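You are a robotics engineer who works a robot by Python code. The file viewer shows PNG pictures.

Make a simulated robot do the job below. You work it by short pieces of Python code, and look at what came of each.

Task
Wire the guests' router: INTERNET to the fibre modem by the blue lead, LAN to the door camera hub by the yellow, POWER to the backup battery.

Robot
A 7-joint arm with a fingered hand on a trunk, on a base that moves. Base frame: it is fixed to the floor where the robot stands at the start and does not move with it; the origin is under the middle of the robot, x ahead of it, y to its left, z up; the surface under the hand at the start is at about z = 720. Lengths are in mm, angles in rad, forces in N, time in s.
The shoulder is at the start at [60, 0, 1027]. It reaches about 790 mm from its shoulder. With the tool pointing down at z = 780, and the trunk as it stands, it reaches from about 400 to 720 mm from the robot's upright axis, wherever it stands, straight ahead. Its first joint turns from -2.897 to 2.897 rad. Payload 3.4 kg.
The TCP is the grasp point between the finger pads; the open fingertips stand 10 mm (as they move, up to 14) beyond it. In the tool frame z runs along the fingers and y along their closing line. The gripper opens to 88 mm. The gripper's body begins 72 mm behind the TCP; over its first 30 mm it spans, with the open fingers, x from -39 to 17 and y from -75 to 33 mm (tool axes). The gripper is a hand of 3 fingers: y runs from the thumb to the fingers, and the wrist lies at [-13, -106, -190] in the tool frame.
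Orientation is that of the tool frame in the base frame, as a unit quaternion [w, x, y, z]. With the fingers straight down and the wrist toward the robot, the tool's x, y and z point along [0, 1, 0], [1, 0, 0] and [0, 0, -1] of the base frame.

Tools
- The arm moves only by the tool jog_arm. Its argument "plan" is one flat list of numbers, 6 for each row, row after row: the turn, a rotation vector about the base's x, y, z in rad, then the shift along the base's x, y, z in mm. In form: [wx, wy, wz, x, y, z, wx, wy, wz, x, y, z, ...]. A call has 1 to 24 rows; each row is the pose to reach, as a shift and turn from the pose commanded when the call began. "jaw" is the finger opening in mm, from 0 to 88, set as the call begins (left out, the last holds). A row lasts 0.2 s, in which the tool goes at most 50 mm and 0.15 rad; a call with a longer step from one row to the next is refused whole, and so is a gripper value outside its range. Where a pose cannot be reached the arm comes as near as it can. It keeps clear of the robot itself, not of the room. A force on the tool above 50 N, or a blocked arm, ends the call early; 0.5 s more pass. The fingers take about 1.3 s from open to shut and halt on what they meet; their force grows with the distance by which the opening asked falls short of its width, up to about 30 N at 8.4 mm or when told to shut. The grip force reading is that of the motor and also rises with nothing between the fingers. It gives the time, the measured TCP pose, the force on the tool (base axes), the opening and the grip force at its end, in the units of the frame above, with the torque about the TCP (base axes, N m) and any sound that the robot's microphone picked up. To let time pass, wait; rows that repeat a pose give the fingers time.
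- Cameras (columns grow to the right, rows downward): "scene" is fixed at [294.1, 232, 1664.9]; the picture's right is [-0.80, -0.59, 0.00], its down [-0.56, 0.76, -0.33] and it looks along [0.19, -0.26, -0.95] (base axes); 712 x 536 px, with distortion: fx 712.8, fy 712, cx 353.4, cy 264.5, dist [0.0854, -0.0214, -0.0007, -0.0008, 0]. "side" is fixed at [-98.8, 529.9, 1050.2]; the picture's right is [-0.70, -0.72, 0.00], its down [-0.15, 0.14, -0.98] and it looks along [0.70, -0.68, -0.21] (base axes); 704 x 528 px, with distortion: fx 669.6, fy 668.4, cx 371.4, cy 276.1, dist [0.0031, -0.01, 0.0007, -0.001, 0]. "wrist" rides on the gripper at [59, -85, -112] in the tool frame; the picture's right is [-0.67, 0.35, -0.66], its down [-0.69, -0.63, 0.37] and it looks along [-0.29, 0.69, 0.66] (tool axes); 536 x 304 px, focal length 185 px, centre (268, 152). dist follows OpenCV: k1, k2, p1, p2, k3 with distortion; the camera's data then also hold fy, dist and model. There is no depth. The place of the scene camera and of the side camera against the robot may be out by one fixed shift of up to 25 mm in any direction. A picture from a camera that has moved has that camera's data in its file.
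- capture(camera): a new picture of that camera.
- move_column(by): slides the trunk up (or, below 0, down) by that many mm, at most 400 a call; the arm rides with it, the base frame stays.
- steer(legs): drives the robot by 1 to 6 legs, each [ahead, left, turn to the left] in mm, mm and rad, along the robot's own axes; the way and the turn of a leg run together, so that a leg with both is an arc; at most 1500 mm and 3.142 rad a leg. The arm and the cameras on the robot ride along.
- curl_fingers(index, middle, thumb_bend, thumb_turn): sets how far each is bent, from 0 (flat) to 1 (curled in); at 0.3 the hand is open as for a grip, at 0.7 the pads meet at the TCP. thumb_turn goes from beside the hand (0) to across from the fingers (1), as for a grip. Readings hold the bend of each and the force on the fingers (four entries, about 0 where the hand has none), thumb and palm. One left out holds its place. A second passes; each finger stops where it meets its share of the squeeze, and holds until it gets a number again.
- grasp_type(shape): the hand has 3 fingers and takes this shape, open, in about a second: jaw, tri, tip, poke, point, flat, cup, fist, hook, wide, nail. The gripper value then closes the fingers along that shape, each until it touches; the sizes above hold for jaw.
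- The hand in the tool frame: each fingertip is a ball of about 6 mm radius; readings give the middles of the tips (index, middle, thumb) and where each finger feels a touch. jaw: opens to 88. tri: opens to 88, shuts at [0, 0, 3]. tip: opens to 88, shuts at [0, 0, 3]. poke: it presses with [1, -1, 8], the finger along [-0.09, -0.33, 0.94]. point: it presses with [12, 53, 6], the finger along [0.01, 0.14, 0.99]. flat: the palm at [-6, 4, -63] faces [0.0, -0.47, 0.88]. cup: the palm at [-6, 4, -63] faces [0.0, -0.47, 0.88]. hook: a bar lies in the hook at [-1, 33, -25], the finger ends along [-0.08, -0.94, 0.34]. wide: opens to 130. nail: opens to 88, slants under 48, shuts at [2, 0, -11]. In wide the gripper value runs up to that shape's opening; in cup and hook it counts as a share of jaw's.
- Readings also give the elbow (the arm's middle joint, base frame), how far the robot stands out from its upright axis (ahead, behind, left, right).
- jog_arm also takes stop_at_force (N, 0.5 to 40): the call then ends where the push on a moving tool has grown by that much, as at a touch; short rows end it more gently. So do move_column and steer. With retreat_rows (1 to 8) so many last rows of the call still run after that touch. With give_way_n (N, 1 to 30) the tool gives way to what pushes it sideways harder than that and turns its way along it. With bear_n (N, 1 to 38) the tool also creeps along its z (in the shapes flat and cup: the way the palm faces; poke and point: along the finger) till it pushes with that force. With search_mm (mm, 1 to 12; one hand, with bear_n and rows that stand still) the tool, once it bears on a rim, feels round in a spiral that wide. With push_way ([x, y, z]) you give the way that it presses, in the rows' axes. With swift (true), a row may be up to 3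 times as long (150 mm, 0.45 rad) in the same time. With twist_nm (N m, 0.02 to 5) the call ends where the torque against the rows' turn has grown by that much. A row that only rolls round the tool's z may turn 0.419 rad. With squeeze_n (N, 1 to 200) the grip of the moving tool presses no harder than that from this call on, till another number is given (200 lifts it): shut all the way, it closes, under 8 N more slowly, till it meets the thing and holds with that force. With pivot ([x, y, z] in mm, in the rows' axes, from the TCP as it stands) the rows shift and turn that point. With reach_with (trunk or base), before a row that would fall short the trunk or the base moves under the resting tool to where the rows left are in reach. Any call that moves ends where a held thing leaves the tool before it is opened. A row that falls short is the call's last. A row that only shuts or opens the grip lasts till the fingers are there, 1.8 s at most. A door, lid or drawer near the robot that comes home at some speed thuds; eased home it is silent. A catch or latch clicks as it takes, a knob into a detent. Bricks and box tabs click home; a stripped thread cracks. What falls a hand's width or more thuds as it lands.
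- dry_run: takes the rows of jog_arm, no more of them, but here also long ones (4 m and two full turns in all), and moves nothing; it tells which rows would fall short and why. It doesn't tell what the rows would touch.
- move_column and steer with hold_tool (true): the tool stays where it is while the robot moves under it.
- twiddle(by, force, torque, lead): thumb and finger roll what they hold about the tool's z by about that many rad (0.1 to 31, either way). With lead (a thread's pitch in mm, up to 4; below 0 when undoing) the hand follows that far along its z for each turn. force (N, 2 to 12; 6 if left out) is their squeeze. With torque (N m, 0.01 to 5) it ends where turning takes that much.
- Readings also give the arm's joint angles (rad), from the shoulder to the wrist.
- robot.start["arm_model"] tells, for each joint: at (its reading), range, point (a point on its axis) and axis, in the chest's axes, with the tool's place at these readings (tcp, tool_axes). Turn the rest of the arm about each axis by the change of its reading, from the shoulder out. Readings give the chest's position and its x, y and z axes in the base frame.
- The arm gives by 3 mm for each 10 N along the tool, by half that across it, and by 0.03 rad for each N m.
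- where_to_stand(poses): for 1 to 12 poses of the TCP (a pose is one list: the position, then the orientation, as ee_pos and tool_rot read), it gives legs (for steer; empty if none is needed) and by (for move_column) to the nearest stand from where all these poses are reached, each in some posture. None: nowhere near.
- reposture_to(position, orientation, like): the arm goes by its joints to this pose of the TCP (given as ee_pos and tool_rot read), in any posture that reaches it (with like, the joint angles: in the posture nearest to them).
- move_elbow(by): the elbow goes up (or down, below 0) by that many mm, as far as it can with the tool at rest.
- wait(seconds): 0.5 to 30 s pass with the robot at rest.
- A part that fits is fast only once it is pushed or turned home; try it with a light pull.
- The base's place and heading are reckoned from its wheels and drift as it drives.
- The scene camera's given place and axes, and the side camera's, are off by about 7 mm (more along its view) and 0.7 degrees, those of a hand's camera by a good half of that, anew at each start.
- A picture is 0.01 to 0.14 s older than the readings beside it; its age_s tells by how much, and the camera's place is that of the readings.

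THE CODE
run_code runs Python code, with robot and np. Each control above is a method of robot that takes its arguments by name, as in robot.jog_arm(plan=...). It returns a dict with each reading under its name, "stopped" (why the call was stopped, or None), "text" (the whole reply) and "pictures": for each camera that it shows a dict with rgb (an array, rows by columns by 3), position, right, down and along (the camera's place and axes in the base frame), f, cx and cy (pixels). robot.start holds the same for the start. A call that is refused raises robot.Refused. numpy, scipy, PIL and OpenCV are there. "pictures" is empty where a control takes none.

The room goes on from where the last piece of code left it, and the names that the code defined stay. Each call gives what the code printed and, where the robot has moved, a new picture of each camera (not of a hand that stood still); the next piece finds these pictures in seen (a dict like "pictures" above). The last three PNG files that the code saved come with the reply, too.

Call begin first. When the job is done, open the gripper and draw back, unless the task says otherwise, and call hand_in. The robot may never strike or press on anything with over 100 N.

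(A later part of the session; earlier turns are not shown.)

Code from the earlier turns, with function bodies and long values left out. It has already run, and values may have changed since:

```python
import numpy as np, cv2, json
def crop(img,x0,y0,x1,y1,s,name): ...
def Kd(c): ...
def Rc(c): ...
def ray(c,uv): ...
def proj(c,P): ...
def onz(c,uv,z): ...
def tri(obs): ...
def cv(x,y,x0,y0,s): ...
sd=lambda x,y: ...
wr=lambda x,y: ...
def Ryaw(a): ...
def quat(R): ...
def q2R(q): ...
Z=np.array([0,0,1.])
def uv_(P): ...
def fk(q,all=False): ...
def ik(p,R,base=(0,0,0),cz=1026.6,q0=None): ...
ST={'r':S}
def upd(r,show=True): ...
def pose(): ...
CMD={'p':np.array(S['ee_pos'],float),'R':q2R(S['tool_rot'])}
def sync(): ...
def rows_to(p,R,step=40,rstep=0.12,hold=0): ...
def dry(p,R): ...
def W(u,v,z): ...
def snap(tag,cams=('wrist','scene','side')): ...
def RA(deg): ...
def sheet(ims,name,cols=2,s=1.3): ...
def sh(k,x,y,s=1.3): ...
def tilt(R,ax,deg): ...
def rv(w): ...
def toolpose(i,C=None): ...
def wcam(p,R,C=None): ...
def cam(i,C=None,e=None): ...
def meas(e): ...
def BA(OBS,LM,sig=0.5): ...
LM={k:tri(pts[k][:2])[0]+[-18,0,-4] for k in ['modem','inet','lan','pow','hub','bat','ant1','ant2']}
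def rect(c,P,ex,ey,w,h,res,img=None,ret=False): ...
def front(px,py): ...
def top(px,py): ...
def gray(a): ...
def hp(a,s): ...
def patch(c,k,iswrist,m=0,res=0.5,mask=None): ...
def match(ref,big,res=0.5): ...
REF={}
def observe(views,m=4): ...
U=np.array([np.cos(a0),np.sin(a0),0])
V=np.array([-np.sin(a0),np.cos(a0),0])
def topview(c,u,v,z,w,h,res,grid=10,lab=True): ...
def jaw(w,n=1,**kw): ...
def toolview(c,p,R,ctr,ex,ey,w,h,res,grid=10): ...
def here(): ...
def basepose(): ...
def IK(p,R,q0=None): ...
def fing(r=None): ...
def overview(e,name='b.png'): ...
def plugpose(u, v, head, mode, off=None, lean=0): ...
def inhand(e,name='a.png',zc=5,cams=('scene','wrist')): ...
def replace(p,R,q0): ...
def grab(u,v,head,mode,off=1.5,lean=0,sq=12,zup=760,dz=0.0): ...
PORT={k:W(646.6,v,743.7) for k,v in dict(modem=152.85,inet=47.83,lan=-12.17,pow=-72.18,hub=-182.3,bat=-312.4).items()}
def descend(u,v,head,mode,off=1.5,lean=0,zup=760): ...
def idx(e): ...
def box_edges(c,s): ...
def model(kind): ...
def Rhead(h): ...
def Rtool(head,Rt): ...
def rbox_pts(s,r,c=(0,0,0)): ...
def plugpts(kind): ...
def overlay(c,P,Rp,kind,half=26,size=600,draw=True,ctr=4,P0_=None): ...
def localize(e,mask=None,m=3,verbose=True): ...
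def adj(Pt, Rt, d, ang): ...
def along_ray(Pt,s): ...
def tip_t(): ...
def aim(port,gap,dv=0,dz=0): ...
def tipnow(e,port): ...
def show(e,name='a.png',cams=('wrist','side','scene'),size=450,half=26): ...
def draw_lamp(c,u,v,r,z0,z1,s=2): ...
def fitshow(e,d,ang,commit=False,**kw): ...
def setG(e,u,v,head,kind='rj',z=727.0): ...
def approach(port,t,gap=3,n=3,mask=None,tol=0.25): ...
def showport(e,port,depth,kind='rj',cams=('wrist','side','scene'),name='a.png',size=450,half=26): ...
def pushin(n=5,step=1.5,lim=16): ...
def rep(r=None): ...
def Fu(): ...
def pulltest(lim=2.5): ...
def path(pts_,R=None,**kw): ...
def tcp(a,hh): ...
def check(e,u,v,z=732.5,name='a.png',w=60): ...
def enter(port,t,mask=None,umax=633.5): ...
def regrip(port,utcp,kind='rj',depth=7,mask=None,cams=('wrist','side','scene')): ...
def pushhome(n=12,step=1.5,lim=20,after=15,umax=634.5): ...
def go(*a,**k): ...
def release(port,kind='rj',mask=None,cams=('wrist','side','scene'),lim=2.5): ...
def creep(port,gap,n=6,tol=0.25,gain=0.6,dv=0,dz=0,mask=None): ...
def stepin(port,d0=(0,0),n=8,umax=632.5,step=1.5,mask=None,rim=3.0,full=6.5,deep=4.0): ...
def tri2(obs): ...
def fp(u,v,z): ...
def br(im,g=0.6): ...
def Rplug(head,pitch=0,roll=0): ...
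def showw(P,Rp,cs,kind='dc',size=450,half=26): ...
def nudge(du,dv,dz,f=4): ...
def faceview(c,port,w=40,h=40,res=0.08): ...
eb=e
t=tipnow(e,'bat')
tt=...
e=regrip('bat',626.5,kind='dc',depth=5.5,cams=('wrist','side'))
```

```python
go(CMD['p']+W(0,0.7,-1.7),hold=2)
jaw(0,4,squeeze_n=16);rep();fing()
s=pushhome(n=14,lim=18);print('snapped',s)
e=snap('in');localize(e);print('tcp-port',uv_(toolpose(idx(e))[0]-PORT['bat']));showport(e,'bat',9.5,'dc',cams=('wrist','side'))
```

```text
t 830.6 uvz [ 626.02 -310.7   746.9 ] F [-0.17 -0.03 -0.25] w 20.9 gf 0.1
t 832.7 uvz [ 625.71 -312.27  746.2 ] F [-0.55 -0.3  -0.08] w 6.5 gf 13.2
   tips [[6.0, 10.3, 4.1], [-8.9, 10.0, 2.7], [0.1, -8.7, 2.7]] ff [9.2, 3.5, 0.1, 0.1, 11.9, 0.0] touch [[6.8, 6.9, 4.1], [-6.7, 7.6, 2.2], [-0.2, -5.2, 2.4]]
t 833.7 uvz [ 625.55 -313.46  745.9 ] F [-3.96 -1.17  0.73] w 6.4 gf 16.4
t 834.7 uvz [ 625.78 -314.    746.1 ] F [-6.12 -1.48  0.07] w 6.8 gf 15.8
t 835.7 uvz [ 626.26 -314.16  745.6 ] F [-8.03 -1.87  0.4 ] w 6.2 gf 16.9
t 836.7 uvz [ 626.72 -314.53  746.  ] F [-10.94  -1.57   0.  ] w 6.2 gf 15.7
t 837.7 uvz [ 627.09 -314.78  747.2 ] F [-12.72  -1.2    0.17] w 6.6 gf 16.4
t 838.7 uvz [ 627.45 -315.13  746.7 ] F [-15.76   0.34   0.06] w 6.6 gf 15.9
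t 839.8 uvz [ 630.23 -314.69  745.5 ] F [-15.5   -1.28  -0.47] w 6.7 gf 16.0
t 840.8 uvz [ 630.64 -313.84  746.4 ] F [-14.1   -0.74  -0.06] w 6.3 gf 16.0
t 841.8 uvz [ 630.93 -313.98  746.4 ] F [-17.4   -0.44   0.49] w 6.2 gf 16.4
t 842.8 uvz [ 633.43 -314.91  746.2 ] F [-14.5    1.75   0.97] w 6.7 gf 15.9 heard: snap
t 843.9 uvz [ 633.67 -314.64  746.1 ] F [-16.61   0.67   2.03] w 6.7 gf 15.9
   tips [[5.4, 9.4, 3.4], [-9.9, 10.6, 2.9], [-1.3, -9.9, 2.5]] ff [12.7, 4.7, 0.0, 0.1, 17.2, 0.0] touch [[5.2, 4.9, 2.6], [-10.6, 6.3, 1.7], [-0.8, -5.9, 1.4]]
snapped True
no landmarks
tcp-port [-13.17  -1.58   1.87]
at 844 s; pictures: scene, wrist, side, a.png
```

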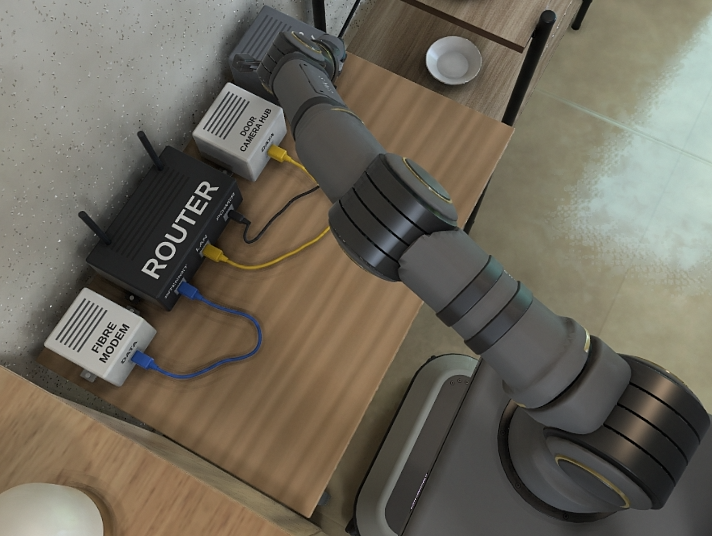

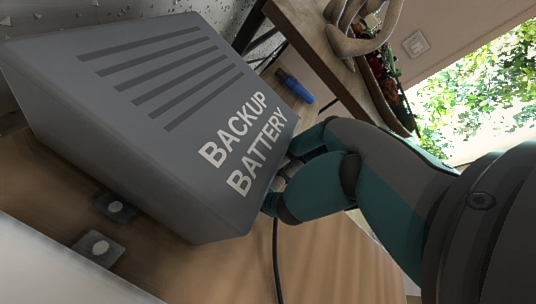

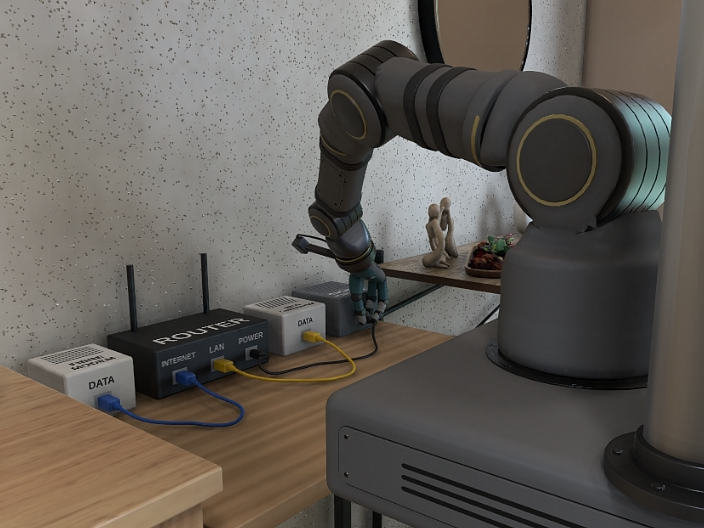

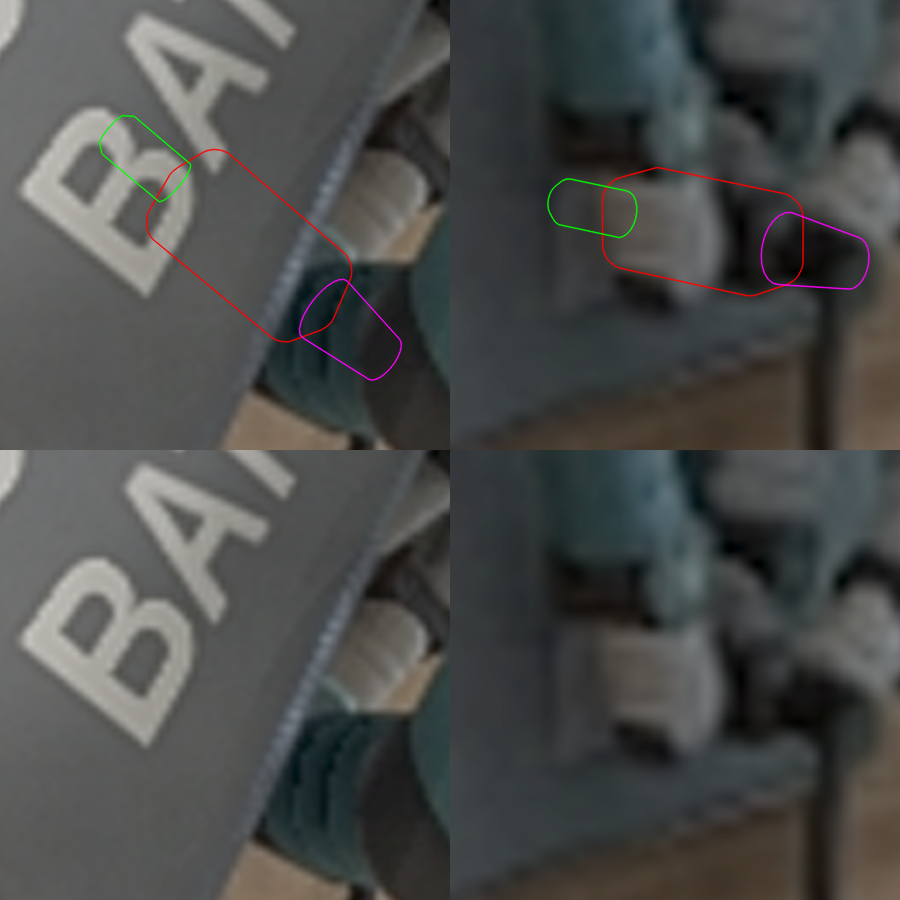

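```python
for k in range(14):
    go(CMD['p']-(1.5 if Fu()<-5 else 0.8)*U,hold=2,show=False)
    if Fu()>2.5: break
rep()
go(CMD['p']+1.0*U,hold=2,show=False)
jaw(22,4)
go(CMD['p']-6*U+6*Z,step=3,hold=1,stop_at_force=4,show=False)
go(CMD['p']-15*U+25*Z,step=5,hold=2,stop_at_force=4,show=False)
go(W(590,-345,785),RA(-85),step=10,hold=2,stop_at_force=4)
e=snap('in');localize(e);showport(e,'bat',9.5,'dc',cams=('wrist','side'),size=620);e_bat=e;print(uv_(cam(idx(e))['position']))
```

```text
t 851.3 uvz [ 631.72 -312.57  746.5 ] F [ 5.25 -0.2   0.79] w 6.3 gf 15.8
t 859.1 uvz [ 589.61 -346.31  785.6 ] F [ 0.5  -0.32  0.03] w 20.7 gf 0.1
loc ['b1'] d [-0.09 -0.1   0.02] [ 0.   -0.01 -0.02] res 0.001469535822963053
[ 640.8  -257.08  896.66]
at 859 s; pictures: scene, wrist, side, a.png
```

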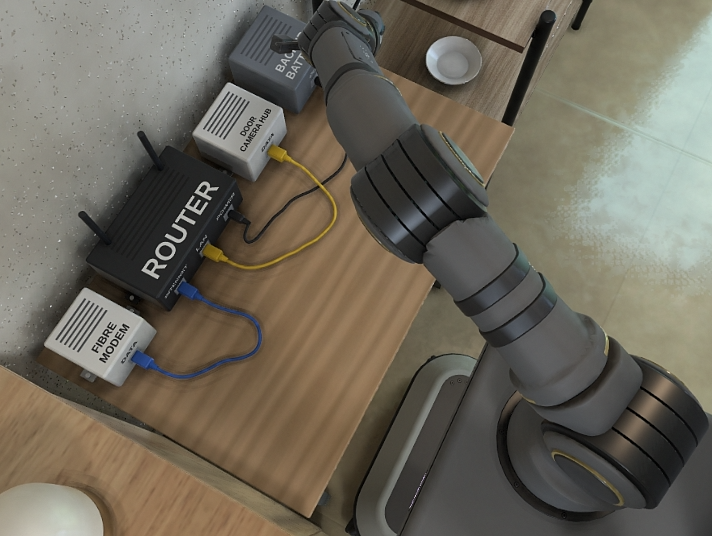

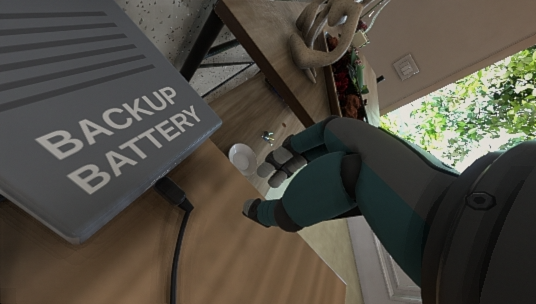

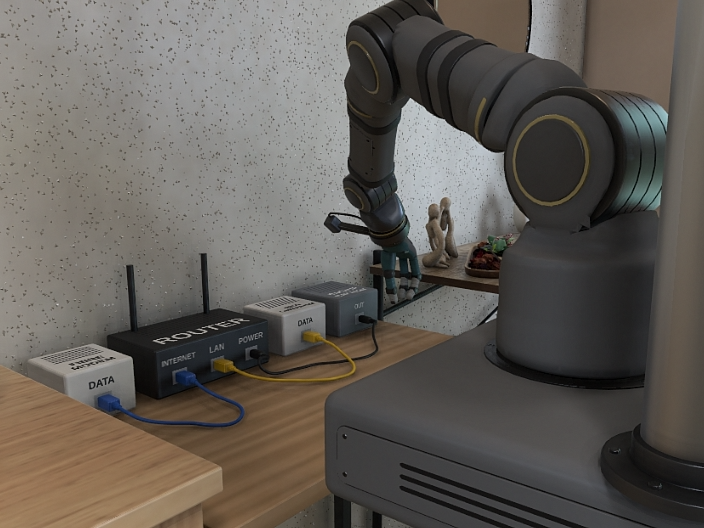

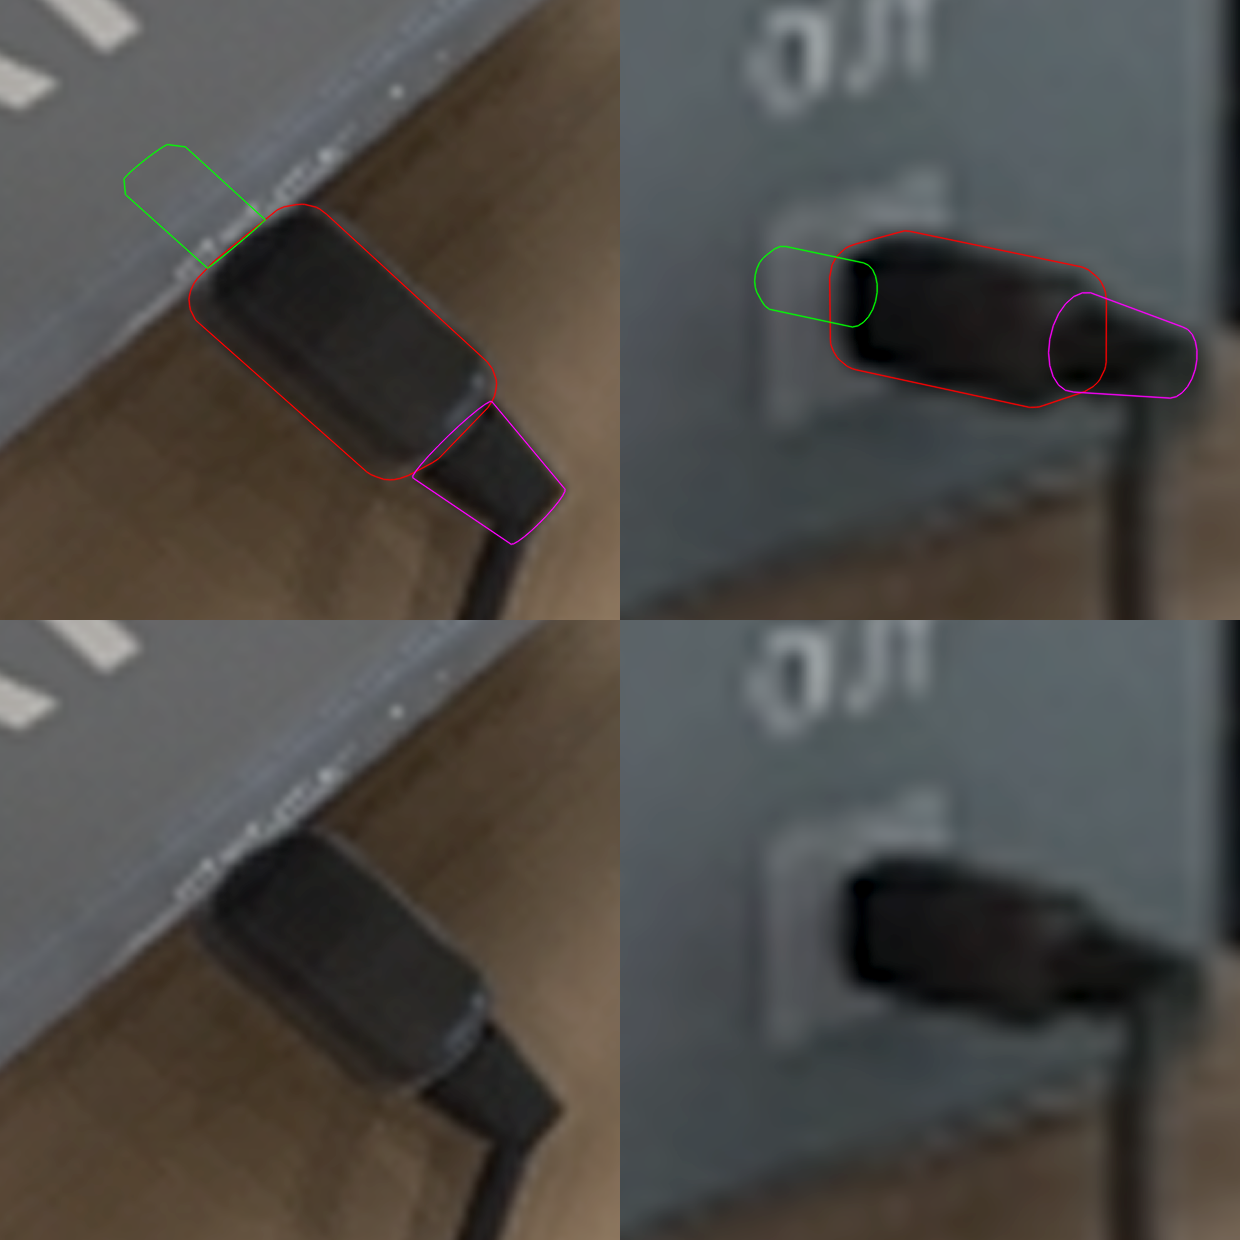

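```python
go(W(580,-300,810),step=20,show=False)
go(W(580,-150,810),step=25,show=False)
go(W(590,-105,785),RA(-85),step=15,hold=2,stop_at_force=4)
e=snap('in');localize(e);print(uv_(cam(idx(e))['position']))
sheet([br(topview(cam(idx(e)),632,uv_(PORT['pow'])[1],743.7,40,50,0.07,5),0.5),br(topview(cam(idx(e_bat)),632,uv_(PORT['bat'])[1],743.7,40,50,0.07,5),0.5)],'a.png',2,1)
```

```text
t 864.5 uvz [ 589.13 -104.74  787.3 ] F [ 0.24 -0.1  -0.33] w 20.7 gf 0.0
loc ['r3', 'h1', 'b1'] d [-0.25 -0.85 -0.2 ] [-2.06 -0.02 -0.56] res 0.1778851591708133
[640.52 -15.65 897.5 ]
at 865 s; pictures: scene, wrist, side, a.png
```

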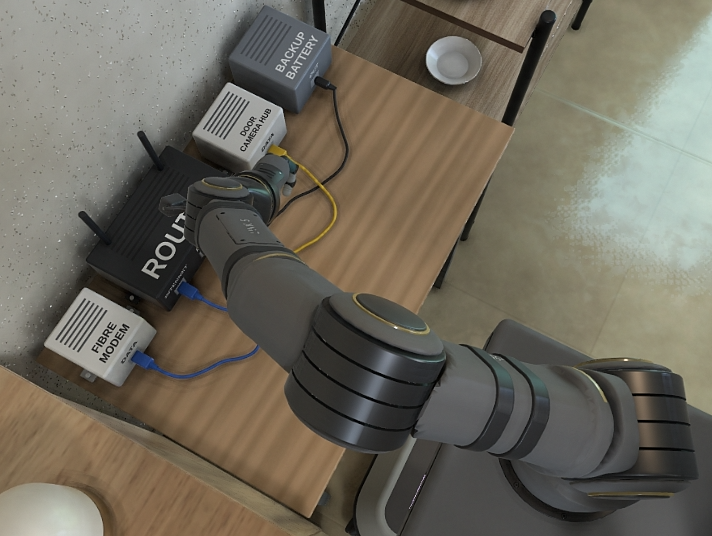

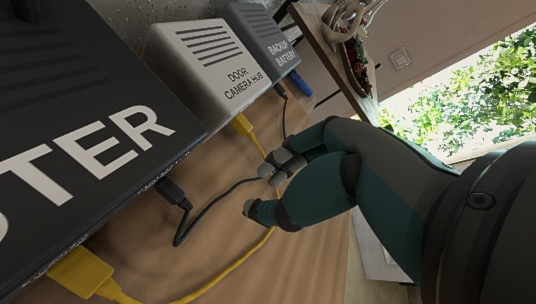

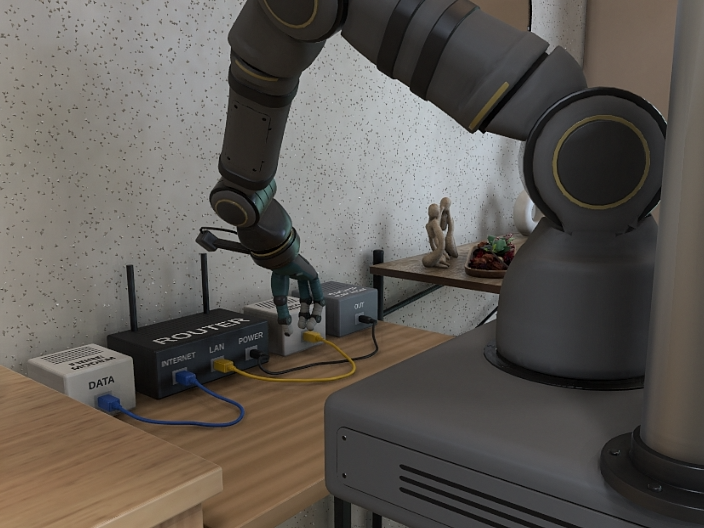

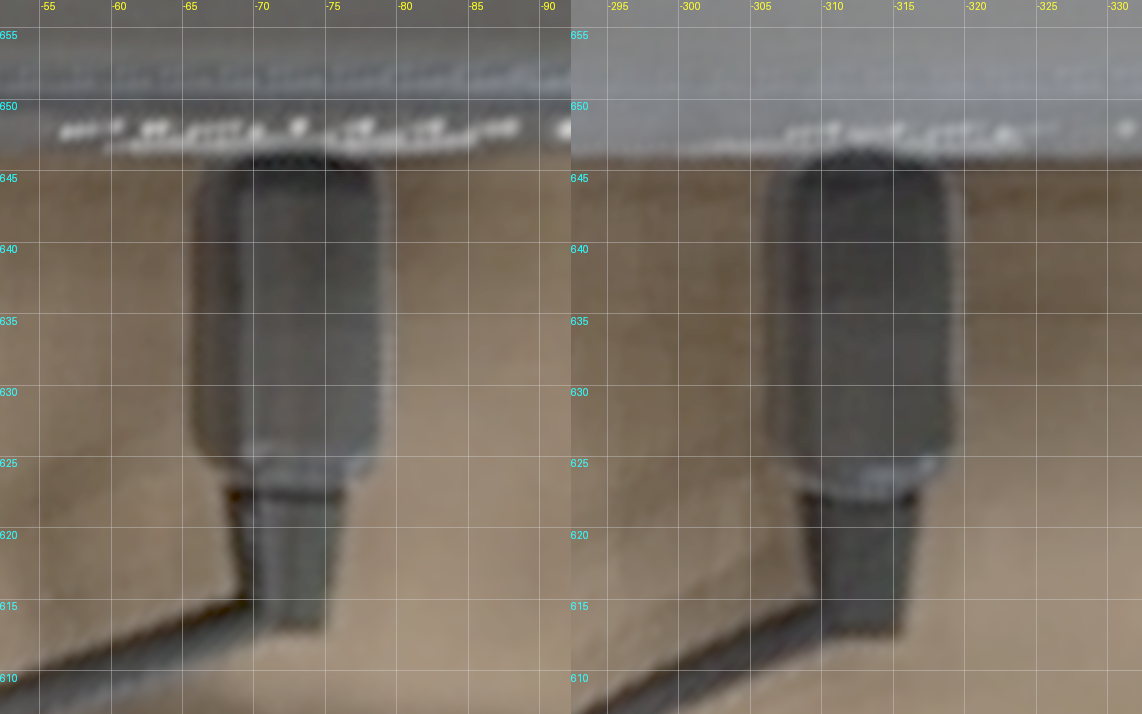

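```python
_,Rb=plugpose(0,0,0,'B',0,5)
go(W(620,-72,778),Rb,step=10,rstep=0.08,hold=1,stop_at_force=4,show=False)
go(W(626.5,-72,760),Rb,step=5,hold=1,stop_at_force=3,show=False)
go(W(626.5,-72,746.3),Rb,step=2,hold=2,stop_at_force=2)
e=snap('in');localize(e);d=uv_(toolpose(idx(e))[0]-PORT['pow']);print('tcp-port',d)
if abs(d[1])>0.7 or abs(d[2]-2.3)>0.7 or abs(d[0]+20)>1.2: go(CMD['p']+W(-20-d[0],-d[1],2.3-d[2])*0.8,hold=2)
jaw(0,4,squeeze_n=20);rep();fing()
s=pushhome(n=14,lim=20.5,after=18,umax=633.5);print('snapped',s)
print('pull')
for k in range(18):
    r=go(CMD['p']-(1.5 if Fu()<-5 else 0.7)*U,hold=2,show=False);rep(r)
    if Fu()>4: break
fing()
```

```text
t 870.1 uvz [625.65 -72.17 745.5 ] F [-0.25  0.33 -0.22] w 20.7 gf 0.1
loc ['r3', 'h1'] d [-0.29  0.25 -0.06] [-0.2  -0.03  0.12] res 0.008602921313539014
tcp-port [-21.62   0.8    2.51]
t 870.8 uvz [627.09 -73.47 746.7 ] F [ 0.04 -0.1  -0.02] w 20.7 gf 0.1
t 872.2 uvz [625.06 -71.99 747.  ] F [-0.38 -0.6  -0.08] w 4.4 gf 19.5
   tips [[6.7, 9.6, 3.7], [-9.6, 7.1, 4.0], [-0.2, -10.3, 1.7]] ff [15.6, 5.4, 0.0, 0.0, 19.1, 0.0] touch [[7.4, 6.1, 4.2], [-9.1, 3.2, 1.6], [0.7, -6.4, 1.6]]
t 873.2 uvz [625.35 -72.13 747.1 ] F [-5.34 -1.6   0.24] w 3.4 gf 20.0
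t 874.2 uvz [626.13 -73.04 745.8 ] F [-7.92 -1.28  0.11] w 3.3 gf 20.1
t 875.2 uvz [626.52 -73.19 745.7 ] F [-9.86 -0.98  0.42] w 3.1 gf 20.3
t 876.2 uvz [627.41 -73.31 745.8 ] F [-11.83  -1.19   0.07] w 3.1 gf 20.3
t 877.2 uvz [628.12 -74.01 746.6 ] F [-13.99  -1.39  -0.38] w 3.1 gf 19.2
t 878.3 uvz [629.21 -74.16 746.7 ] F [-15.83   0.12   0.46] w 2.6 gf 20.0
t 879.3 uvz [629.1  -74.24 745.3 ] F [-17.4   -0.64   0.56] w 2.2 gf 20.0
t 880.3 uvz [630.79 -74.47 745.6 ] F [-19.4   -1.02  -0.29] w 2.3 gf 19.7
t 881.5 uvz [630.95 -74.79 745.9 ] F [-22.94  -0.82   0.03] w 2.3 gf 19.5
   tips [[7.2, 6.6, 4.1], [-10.3, 7.0, 3.2], [-5.0, -9.1, 1.1]] ff [14.0, 12.2, 0.0, 0.1, 19.6, 0.0] touch [[7.1, 3.5, 3.1], [-8.1, 5.6, 3.7], [-5.5, -5.7, 2.1]]
snapped False
pull
t 882.2 uvz [630.65 -74.75 745.9 ] F [-19.79  -1.71  -0.01] w 2.2 gf 19.9
t 882.9 uvz [630.45 -74.73 746.  ] F [-16.58  -1.53  -0.26] w 2.2 gf 20.0
t 883.6 uvz [629.43 -74.79 746.4 ] F [-13.78  -2.24  -0.28] w 2.2 gf 20.3
t 884.3 uvz [629.14 -74.75 746.4 ] F [-11.    -2.27   0.12] w 2.2 gf 20.0
t 885.2 uvz [628.75 -74.6  746.4 ] F [-7.39 -2.54  0.15] w 2.2 gf 20.0
!! off by [-3.73 -1.84  0.36] 0.01426266342932617
t 885.9 uvz [628.57 -74.48 746.5 ] F [-5.17 -3.07 -0.19] w 1.5 gf 20.1
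t 886.7 uvz [628.03 -74.   746.5 ] F [-2.18 -3.49  0.24] w 1.5 gf 20.2
t 887.4 uvz [628.03 -74.   746.5 ] F [-2.24 -2.85 -0.11] w 1.5 gf 20.1
t 888.1 uvz [627.64 -73.85 746.6 ] F [ 0.11 -3.2   0.07] w 1.5 gf 19.8
t 888.8 uvz [627.56 -73.74 746.4 ] F [ 0.66 -3.4  -0.45] w 1.5 gf 20.2
t 889.5 uvz [627.56 -73.74 746.4 ] F [ 0.86 -3.4   0.27] w 1.5 gf 19.7
t 890.2 uvz [628.06 -73.   747.9 ] F [ 3.56 -3.53  0.18] w 1.9 gf 20.4
t 890.9 uvz [627.73 -73.15 747.8 ] F [ 4.78 -2.03  0.14] w 1.9 gf 20.2
   tips [[8.5, 8.7, 3.2], [-9.4, 7.1, 2.8], [-2.6, -8.4, 1.6]] ff [15.8, 5.5, 0.0, 0.0, 19.3, 0.1] touch [[7.9, 6.5, 4.0], [-9.0, 5.0, 3.0], [-2.6, -5.3, 3.2]]
at 891 s; pictures: scene, wrist, side
```

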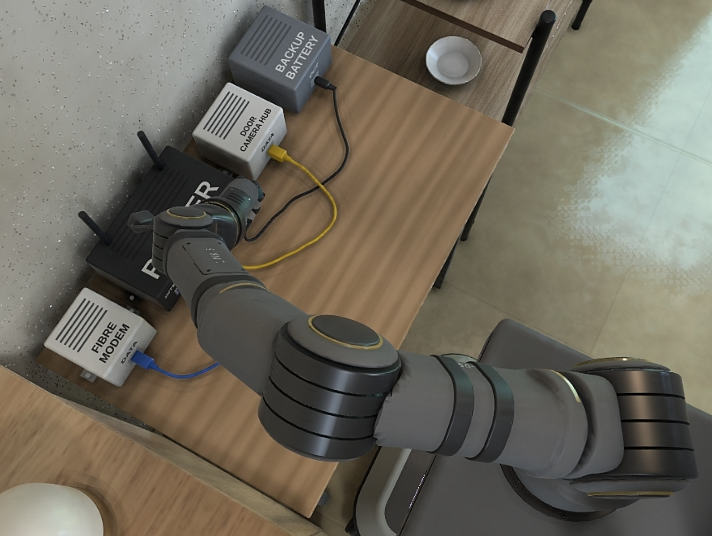

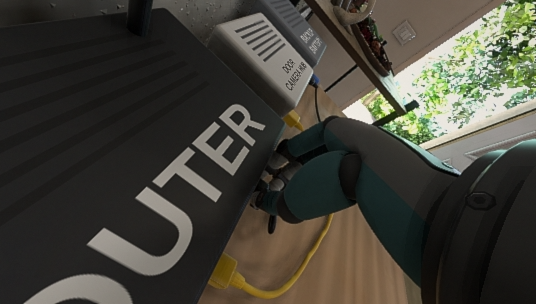

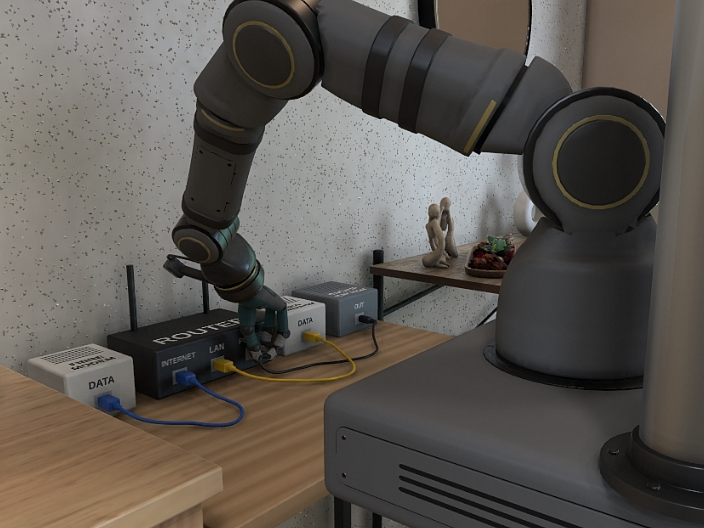

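```python
for k in range(10):
    r=go(CMD['p']+1.5*U+(0.3*V if k<4 else 0),step=0.75,hold=2,stop_at_force=12,show=False);rep(r)
    if Fu()<-13 or r['stopped']: break
for k in range(10):
    go(CMD['p']-(1.5 if Fu()<-7 else 0.8)*U,hold=2,show=False)
    if Fu()>-4: break
rep()
jaw(22,4)
go(CMD['p']-6*U+6*Z,step=3,hold=1,stop_at_force=4,show=False)
go(CMD['p']-15*U+25*Z,step=5,hold=2,stop_at_force=4,show=False)
go(W(590,-105,785),RA(-85),step=10,hold=2,stop_at_force=4)
e=snap('in');localize(e)
sheet([br(topview(cam(idx(e)),632,uv_(PORT['pow'])[1],743.7,40,50,0.07,5),0.5),br(topview(cam(idx(e_bat)),632,uv_(PORT['bat'])[1],743.7,40,50,0.07,5),0.5)],'a.png',2,1)
```

```text
t 892.1 uvz [628.12 -73.31 748.  ] F [ 1.6  -2.44  0.11] w 1.9 gf 20.3
t 893.3 uvz [628.43 -73.25 747.9 ] F [-1.59 -2.84 -0.05] w 1.9 gf 19.5
t 894.5 uvz [629.16 -73.04 747.3 ] F [-3.04 -3.62  0.2 ] w 1.9 gf 20.4
t 895.7 uvz [629.3  -72.76 747.4 ] F [-4.62 -5.03  0.34] w 1.9 gf 19.9
t 896.7 uvz [628.84 -72.39 745.8 ] F [-7.43 -3.46  0.21] w 1.9 gf 20.4
t 897.7 uvz [629.24 -72.45 745.9 ] F [-10.1   -3.59  -0.09] w 1.9 gf 20.3
t 898.7 uvz [630.02 -74.16 746.9 ] F [-13.72  -3.79   0.28] w 1.9 gf 19.2
t 901.5 uvz [628.48 -72.85 746.5 ] F [-3.34 -4.32 -0.53] w 1.9 gf 20.1
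t 909.0 uvz [ 589.16 -104.55  785.4 ] F [-0.38  0.05 -0.1 ] w 22.2 gf 0.1
loc ['r3', 'h1', 'b1'] d [ 0.19 -0.35 -0.31] [-1.83  0.01 -0.28] res 0.1477296353791644
at 909 s; pictures: scene, wrist, side, a.png
```

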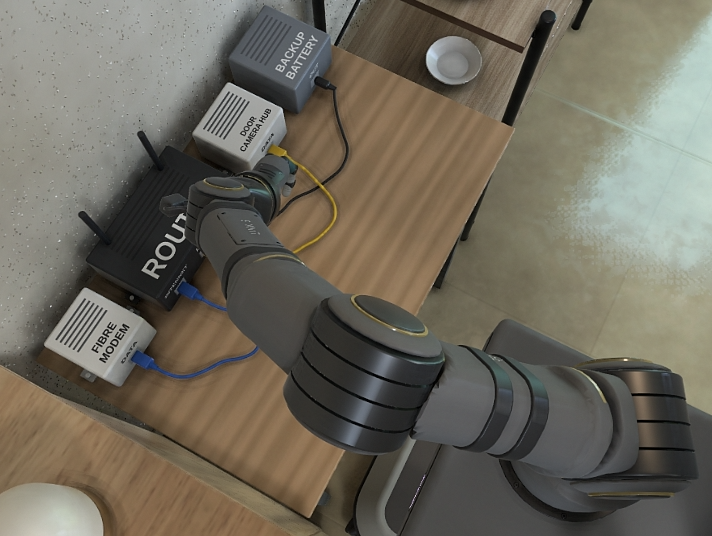

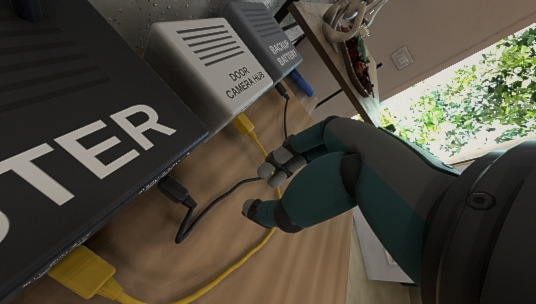

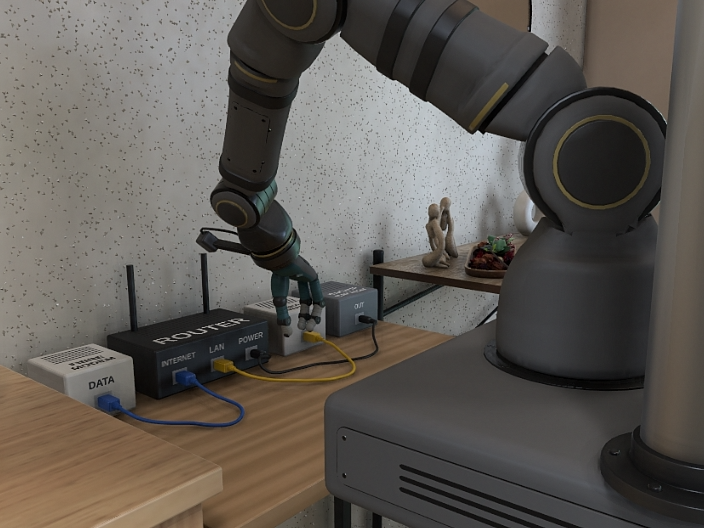

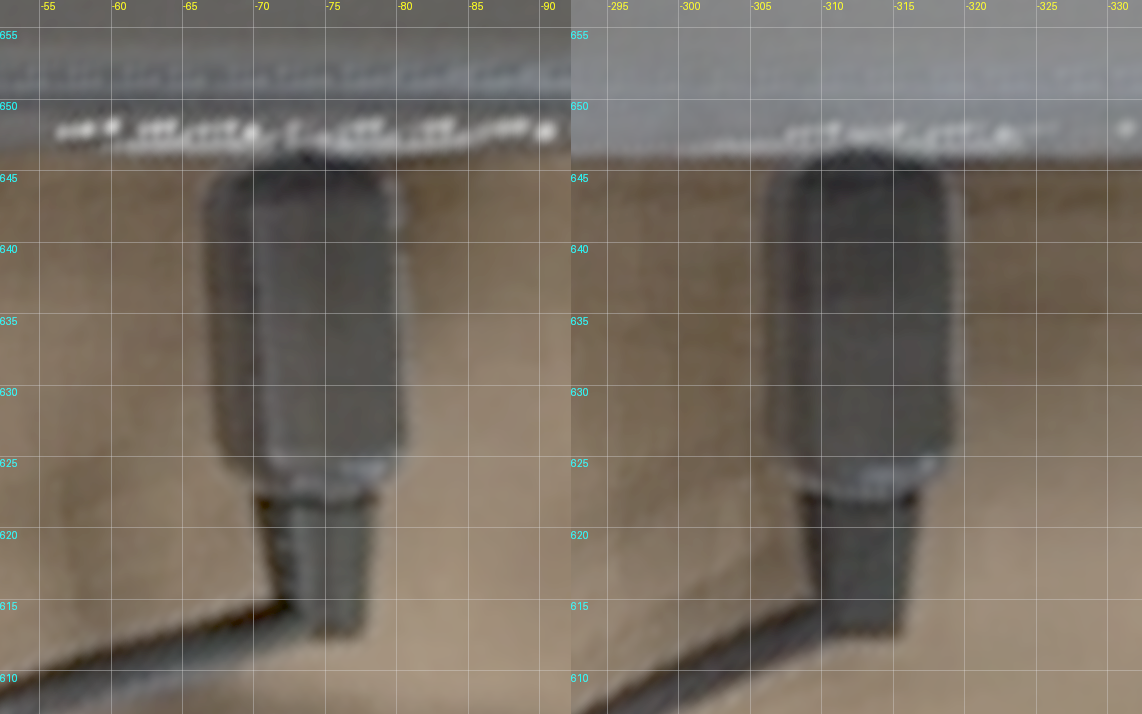

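```python
HEARD=[]
if not hasattr(robot,'_wrapped'):
    _upd0=upd
    def upd(r,*a,**k):
        if 'heard' in r.get('text',''): HEARD.append((r['t'],[l for l in r['text'].split('\n') if 'heard' in l]));print('   >>> SOUND',HEARD[-1])
        return _upd0(r,*a,**k)
go(W(622,-73,778),Rb,step=10,rstep=0.08,hold=1,stop_at_force=4,show=False)
go(W(630,-73,760),Rb,step=5,hold=1,stop_at_force=3,show=False)
go(W(630,-73,746.3),Rb,step=2,hold=2,stop_at_force=2)
for k in range(3):
    e=snap('in',cams=('wrist',));localize(e);d=uv_(toolpose(idx(e))[0]-PORT['pow']);print('tcp-port',d)
    if abs(d[1]+0.4)<0.6 and abs(d[2]-2.5)<0.7 and abs(d[0]+16.3)<0.8: break
    go(CMD['p']+W(-16.3-d[0],-0.4-d[1],2.5-d[2])*0.6,hold=2,stop_at_force=2)
jaw(0,4,squeeze_n=15);rep();fing()
for k in range(8):
    r=go(CMD['p']+1.2*U,step=0.6,hold=2,stop_at_force=12,show=False);rep(r)
    if Fu()<-13 or r['stopped']: break
fing();print(ST['r']['text'])
e=snap('in');localize(e);showport(e,'pow',9.5,'dc')
```

```text
t 914.6 uvz [628.47 -73.66 747.8 ] F [-0.06  0.39  0.1 ] w 22.2 gf 0.0
loc ['r3', 'h1'] d [ 0.57  0.11 -0.81] [0.45 0.21 0.74] res 0.042605676760672395
tcp-port [-18.83  -0.8    3.32]
t 915.4 uvz [630.11 -72.76 746.8 ] F [ 0.14 -0.26 -0.26] w 22.2 gf 0.0
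loc ['h1'] d [ 0.72 -0.04 -0.  ] [0.01 0.11 0.3 ] res 0.011264866157546294
tcp-port [-16.58  -0.04   2.68]
t 917.2 uvz [630.02 -72.65 746.6 ] F [-0.25  0.35  0.26] w 8.6 gf 14.8
   tips [[5.1, 8.7, 3.0], [-9.0, 9.2, 3.6], [0.0, -10.2, 1.8]] ff [8.4, 4.2, 0.0, 0.0, 12.8, 0.1] touch [[3.9, 5.1, 3.0], [-7.9, 6.8, 3.5], [0.1, -6.5, 1.9]]
t 918.4 uvz [630.4 -72.8 746.9] F [-1.74  0.1  -0.28] w 8.6 gf 15.3
t 919.6 uvz [631.12 -72.7  746.  ] F [-5.09 -0.23  0.39] w 8.6 gf 14.4
t 920.8 uvz [631.22 -72.71 746.3 ] F [-5.68 -0.16  0.18] w 8.6 gf 14.7
t 922.0 uvz [632.52 -72.78 746.3 ] F [-7.55  0.26  0.18] w 7.7 gf 14.4
t 923.2 uvz [633.38 -73.2  745.9 ] F [-10.49   0.02  -0.12] w 7.6 gf 15.1
t 924.4 uvz [633.39 -73.1  746.  ] F [-11.33   0.57  -0.07] w 7.5 gf 14.8
t 925.6 uvz [633.34 -72.69 746.5 ] F [-14.03   1.65  -0.25] w 7.6 gf 15.4
   tips [[4.1, 8.9, 3.4], [-10.1, 9.3, 3.3], [-1.3, -10.9, 2.4]] ff [8.4, 3.8, 0.0, 0.0, 13.5, 0.1] touch [[4.8, 5.3, 3.1], [-8.8, 3.9, 3.0], [-1.2, -7.2, 2.1]]
t: 925.6
ee_pos: [637.4, 11.4, 746.5]
tool_rot: [0.002, 0.997, 0.063, 0.042]
wrist_force: [-13.1, -0.2, -1.1]
mean force: [-14.13, -0.21, -0.25]
moment: [0.01, -0.01, -0.03]
grip_width: 7.6
gripper_force: 15.4
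shape: jaw
bend: [0.68, 0.67, 0.65, 1.0]
finger forces: [8.4, 3.8, 0.0, 0.0, 13.5, 0.1]
fingertips: [[4.1, 8.9, 3.4], [-10.1, 9.3, 3.3], [-1.3, -10.9, 2.4]]
touch: [[4.8, 5.3, 3.1], [-8.8, 3.9, 3.0], [-1.2, -7.2, 2.1]]
joint angles: [-0.469, 1.094, -0.642, 1.468, -0.143, 0.717, 1.864]
elbow: [350.3, 160.2, 1117.4]
joints allow a turn about the tool's z of: [1.047, -3.665]
trunk travel left (down, up): [-498.0, 92.0]
robot x, y, heading: [82.8, 25.1, 0.16]
stands out: [616.0, 274.0, 267.0, 276.0]
chest position: [81.9, 27.7, 1024.4]
chest axes: [[0.9883, 0.1522, 0.0013], [-0.1522, 0.9883, -0.0008], [-0.0014, 0.0006, 1.0]]
loc ['h1'] d [ 0.75  0.09 -0.37] [0.15 0.17 0.33] res 0.017637720967513815
at 926 s; pictures: scene, wrist, side, a.png
```

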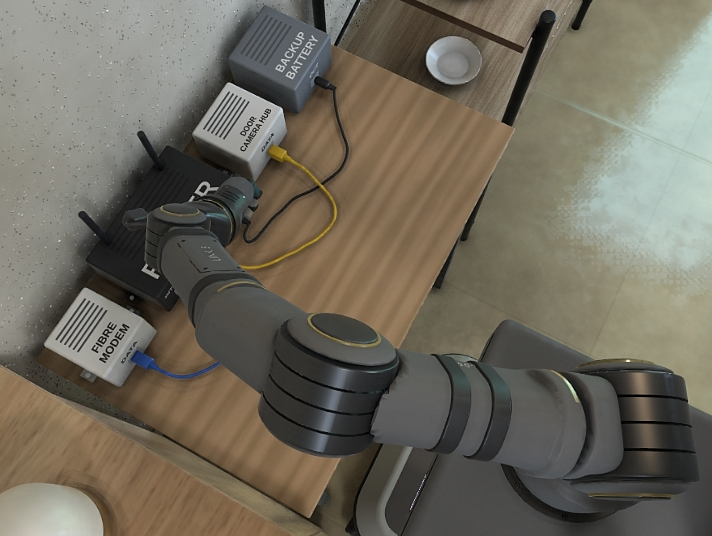

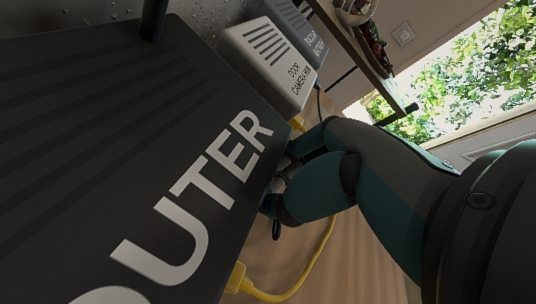

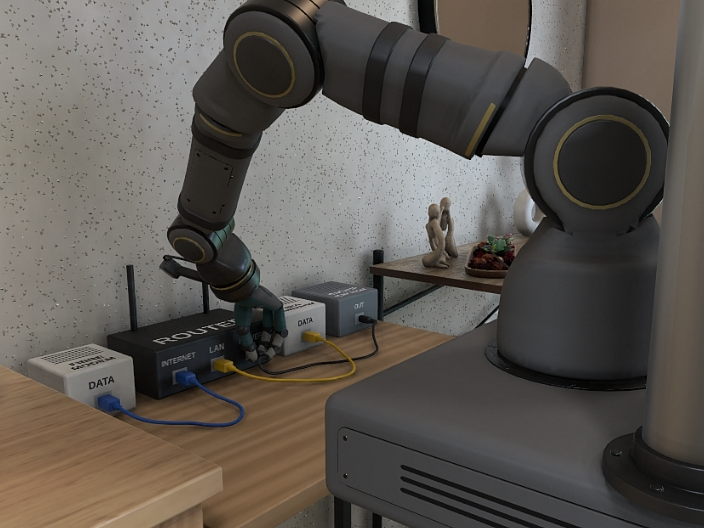

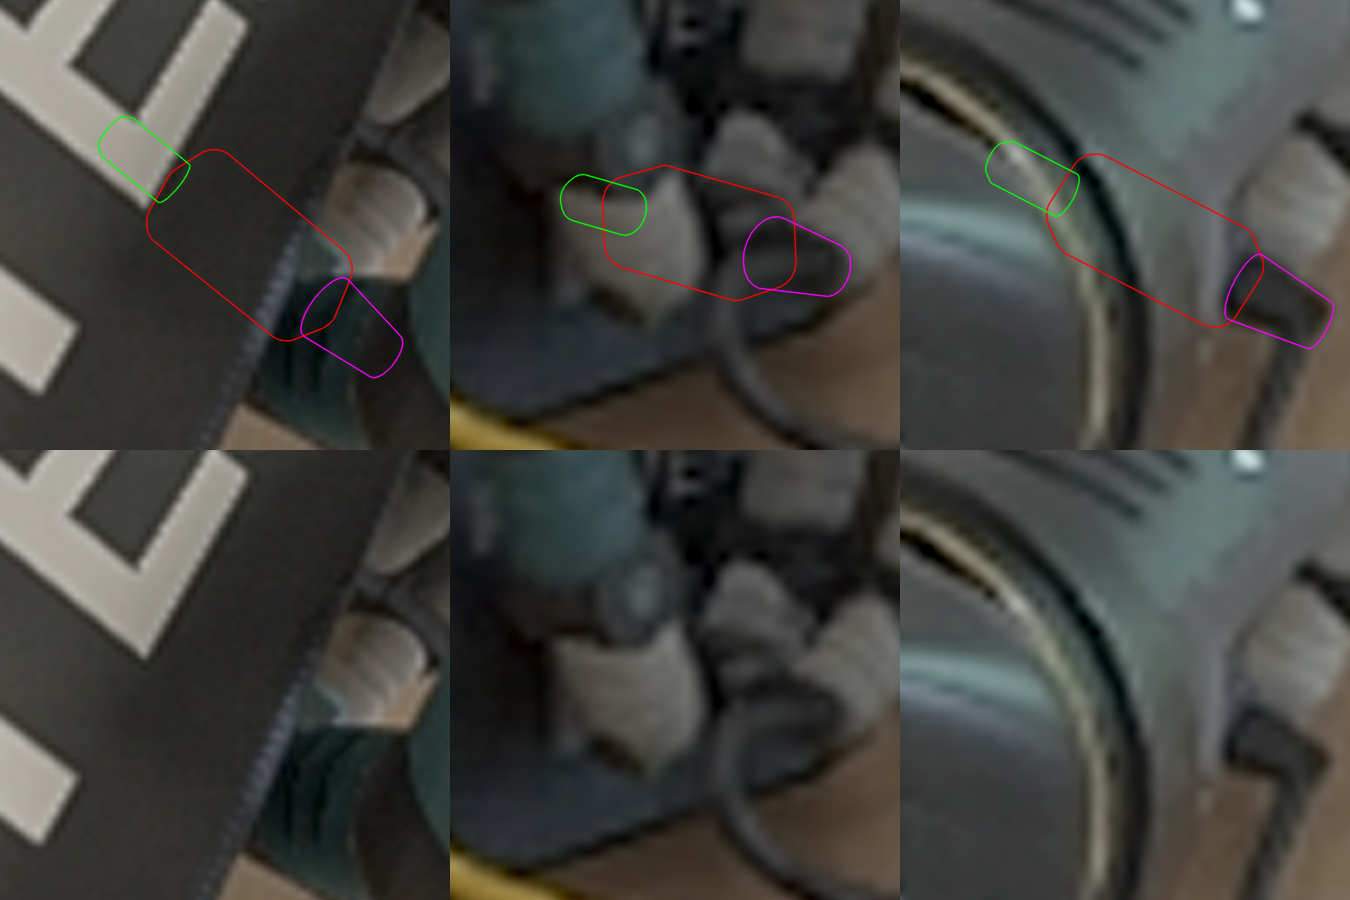

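```python
for k in range(22):
    r=go(CMD['p']-(1.5 if Fu()<-4 else 0.8)*U,hold=2,show=False);rep(r)
    if Fu()>7.5 or here()[0]<626: break
fing()
e=snap('in');localize(e);showport(e,'pow',9.5,'dc')
```

```text
t 926.3 uvz [633.25 -72.68 746.5 ] F [-12.17   0.93  -0.33] w 7.6 gf 15.2
t 927.0 uvz [633.99 -73.18 746.9 ] F [-9.56  1.62  0.28] w 7.6 gf 15.0
t 927.7 uvz [633.59 -73.13 747.  ] F [-7.9   0.24  0.12] w 7.1 gf 15.3
t 928.4 uvz [631.36 -73.23 745.5 ] F [-3.03 -0.12  0.13] w 7.4 gf 14.8
t 929.2 uvz [631.34 -73.33 745.5 ] F [-3.24 -0.53  0.06] w 7.5 gf 14.5
t 929.9 uvz [631.29 -73.73 747.  ] F [-2.33 -1.19  0.06] w 8.6 gf 15.2
t 930.8 uvz [631.09 -73.7  747.  ] F [-1.63 -1.    0.4 ] w 8.6 gf 14.9
t 931.8 uvz [629.72 -72.61 745.9 ] F [-0.04 -2.   -0.19] w 8.3 gf 14.9
t 932.5 uvz [629.84 -72.53 745.9 ] F [ 0.03 -1.78  0.06] w 8.4 gf 15.3
t 933.4 uvz [629.23 -72.55 746.1 ] F [ 1.89 -1.33 -0.19] w 7.4 gf 14.7
t 934.0 uvz [629.26 -73.05 746.3 ] F [ 4.63 -1.48 -0.21] w 6.7 gf 15.1
t 934.7 uvz [628.82 -73.3  746.2 ] F [ 4.04 -1.97 -0.04] w 7.4 gf 14.6
t 935.4 uvz [628.38 -72.84 747.3 ] F [ 5.89 -1.86 -0.11] w 7.4 gf 15.1
t 936.1 uvz [628.07 -72.9  747.4 ] F [ 8.01 -1.64 -0.53] w 7.4 gf 14.8
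   tips [[8.0, 10.1, 2.7], [-9.4, 8.5, 2.9], [2.2, -10.0, 2.2]] ff [11.5, 2.6, 0.0, 0.0, 13.0, 0.0] touch [[8.5, 5.8, 2.7], [-8.8, 4.4, 1.0], [3.5, -5.6, 2.7]]
loc ['r3', 'h1'] d [ 0.02 -0.58 -0.55] [ 0.95  0.07 -0.48] res 0.03937238672426702
at 936 s; pictures: scene, wrist, side, a.png
```

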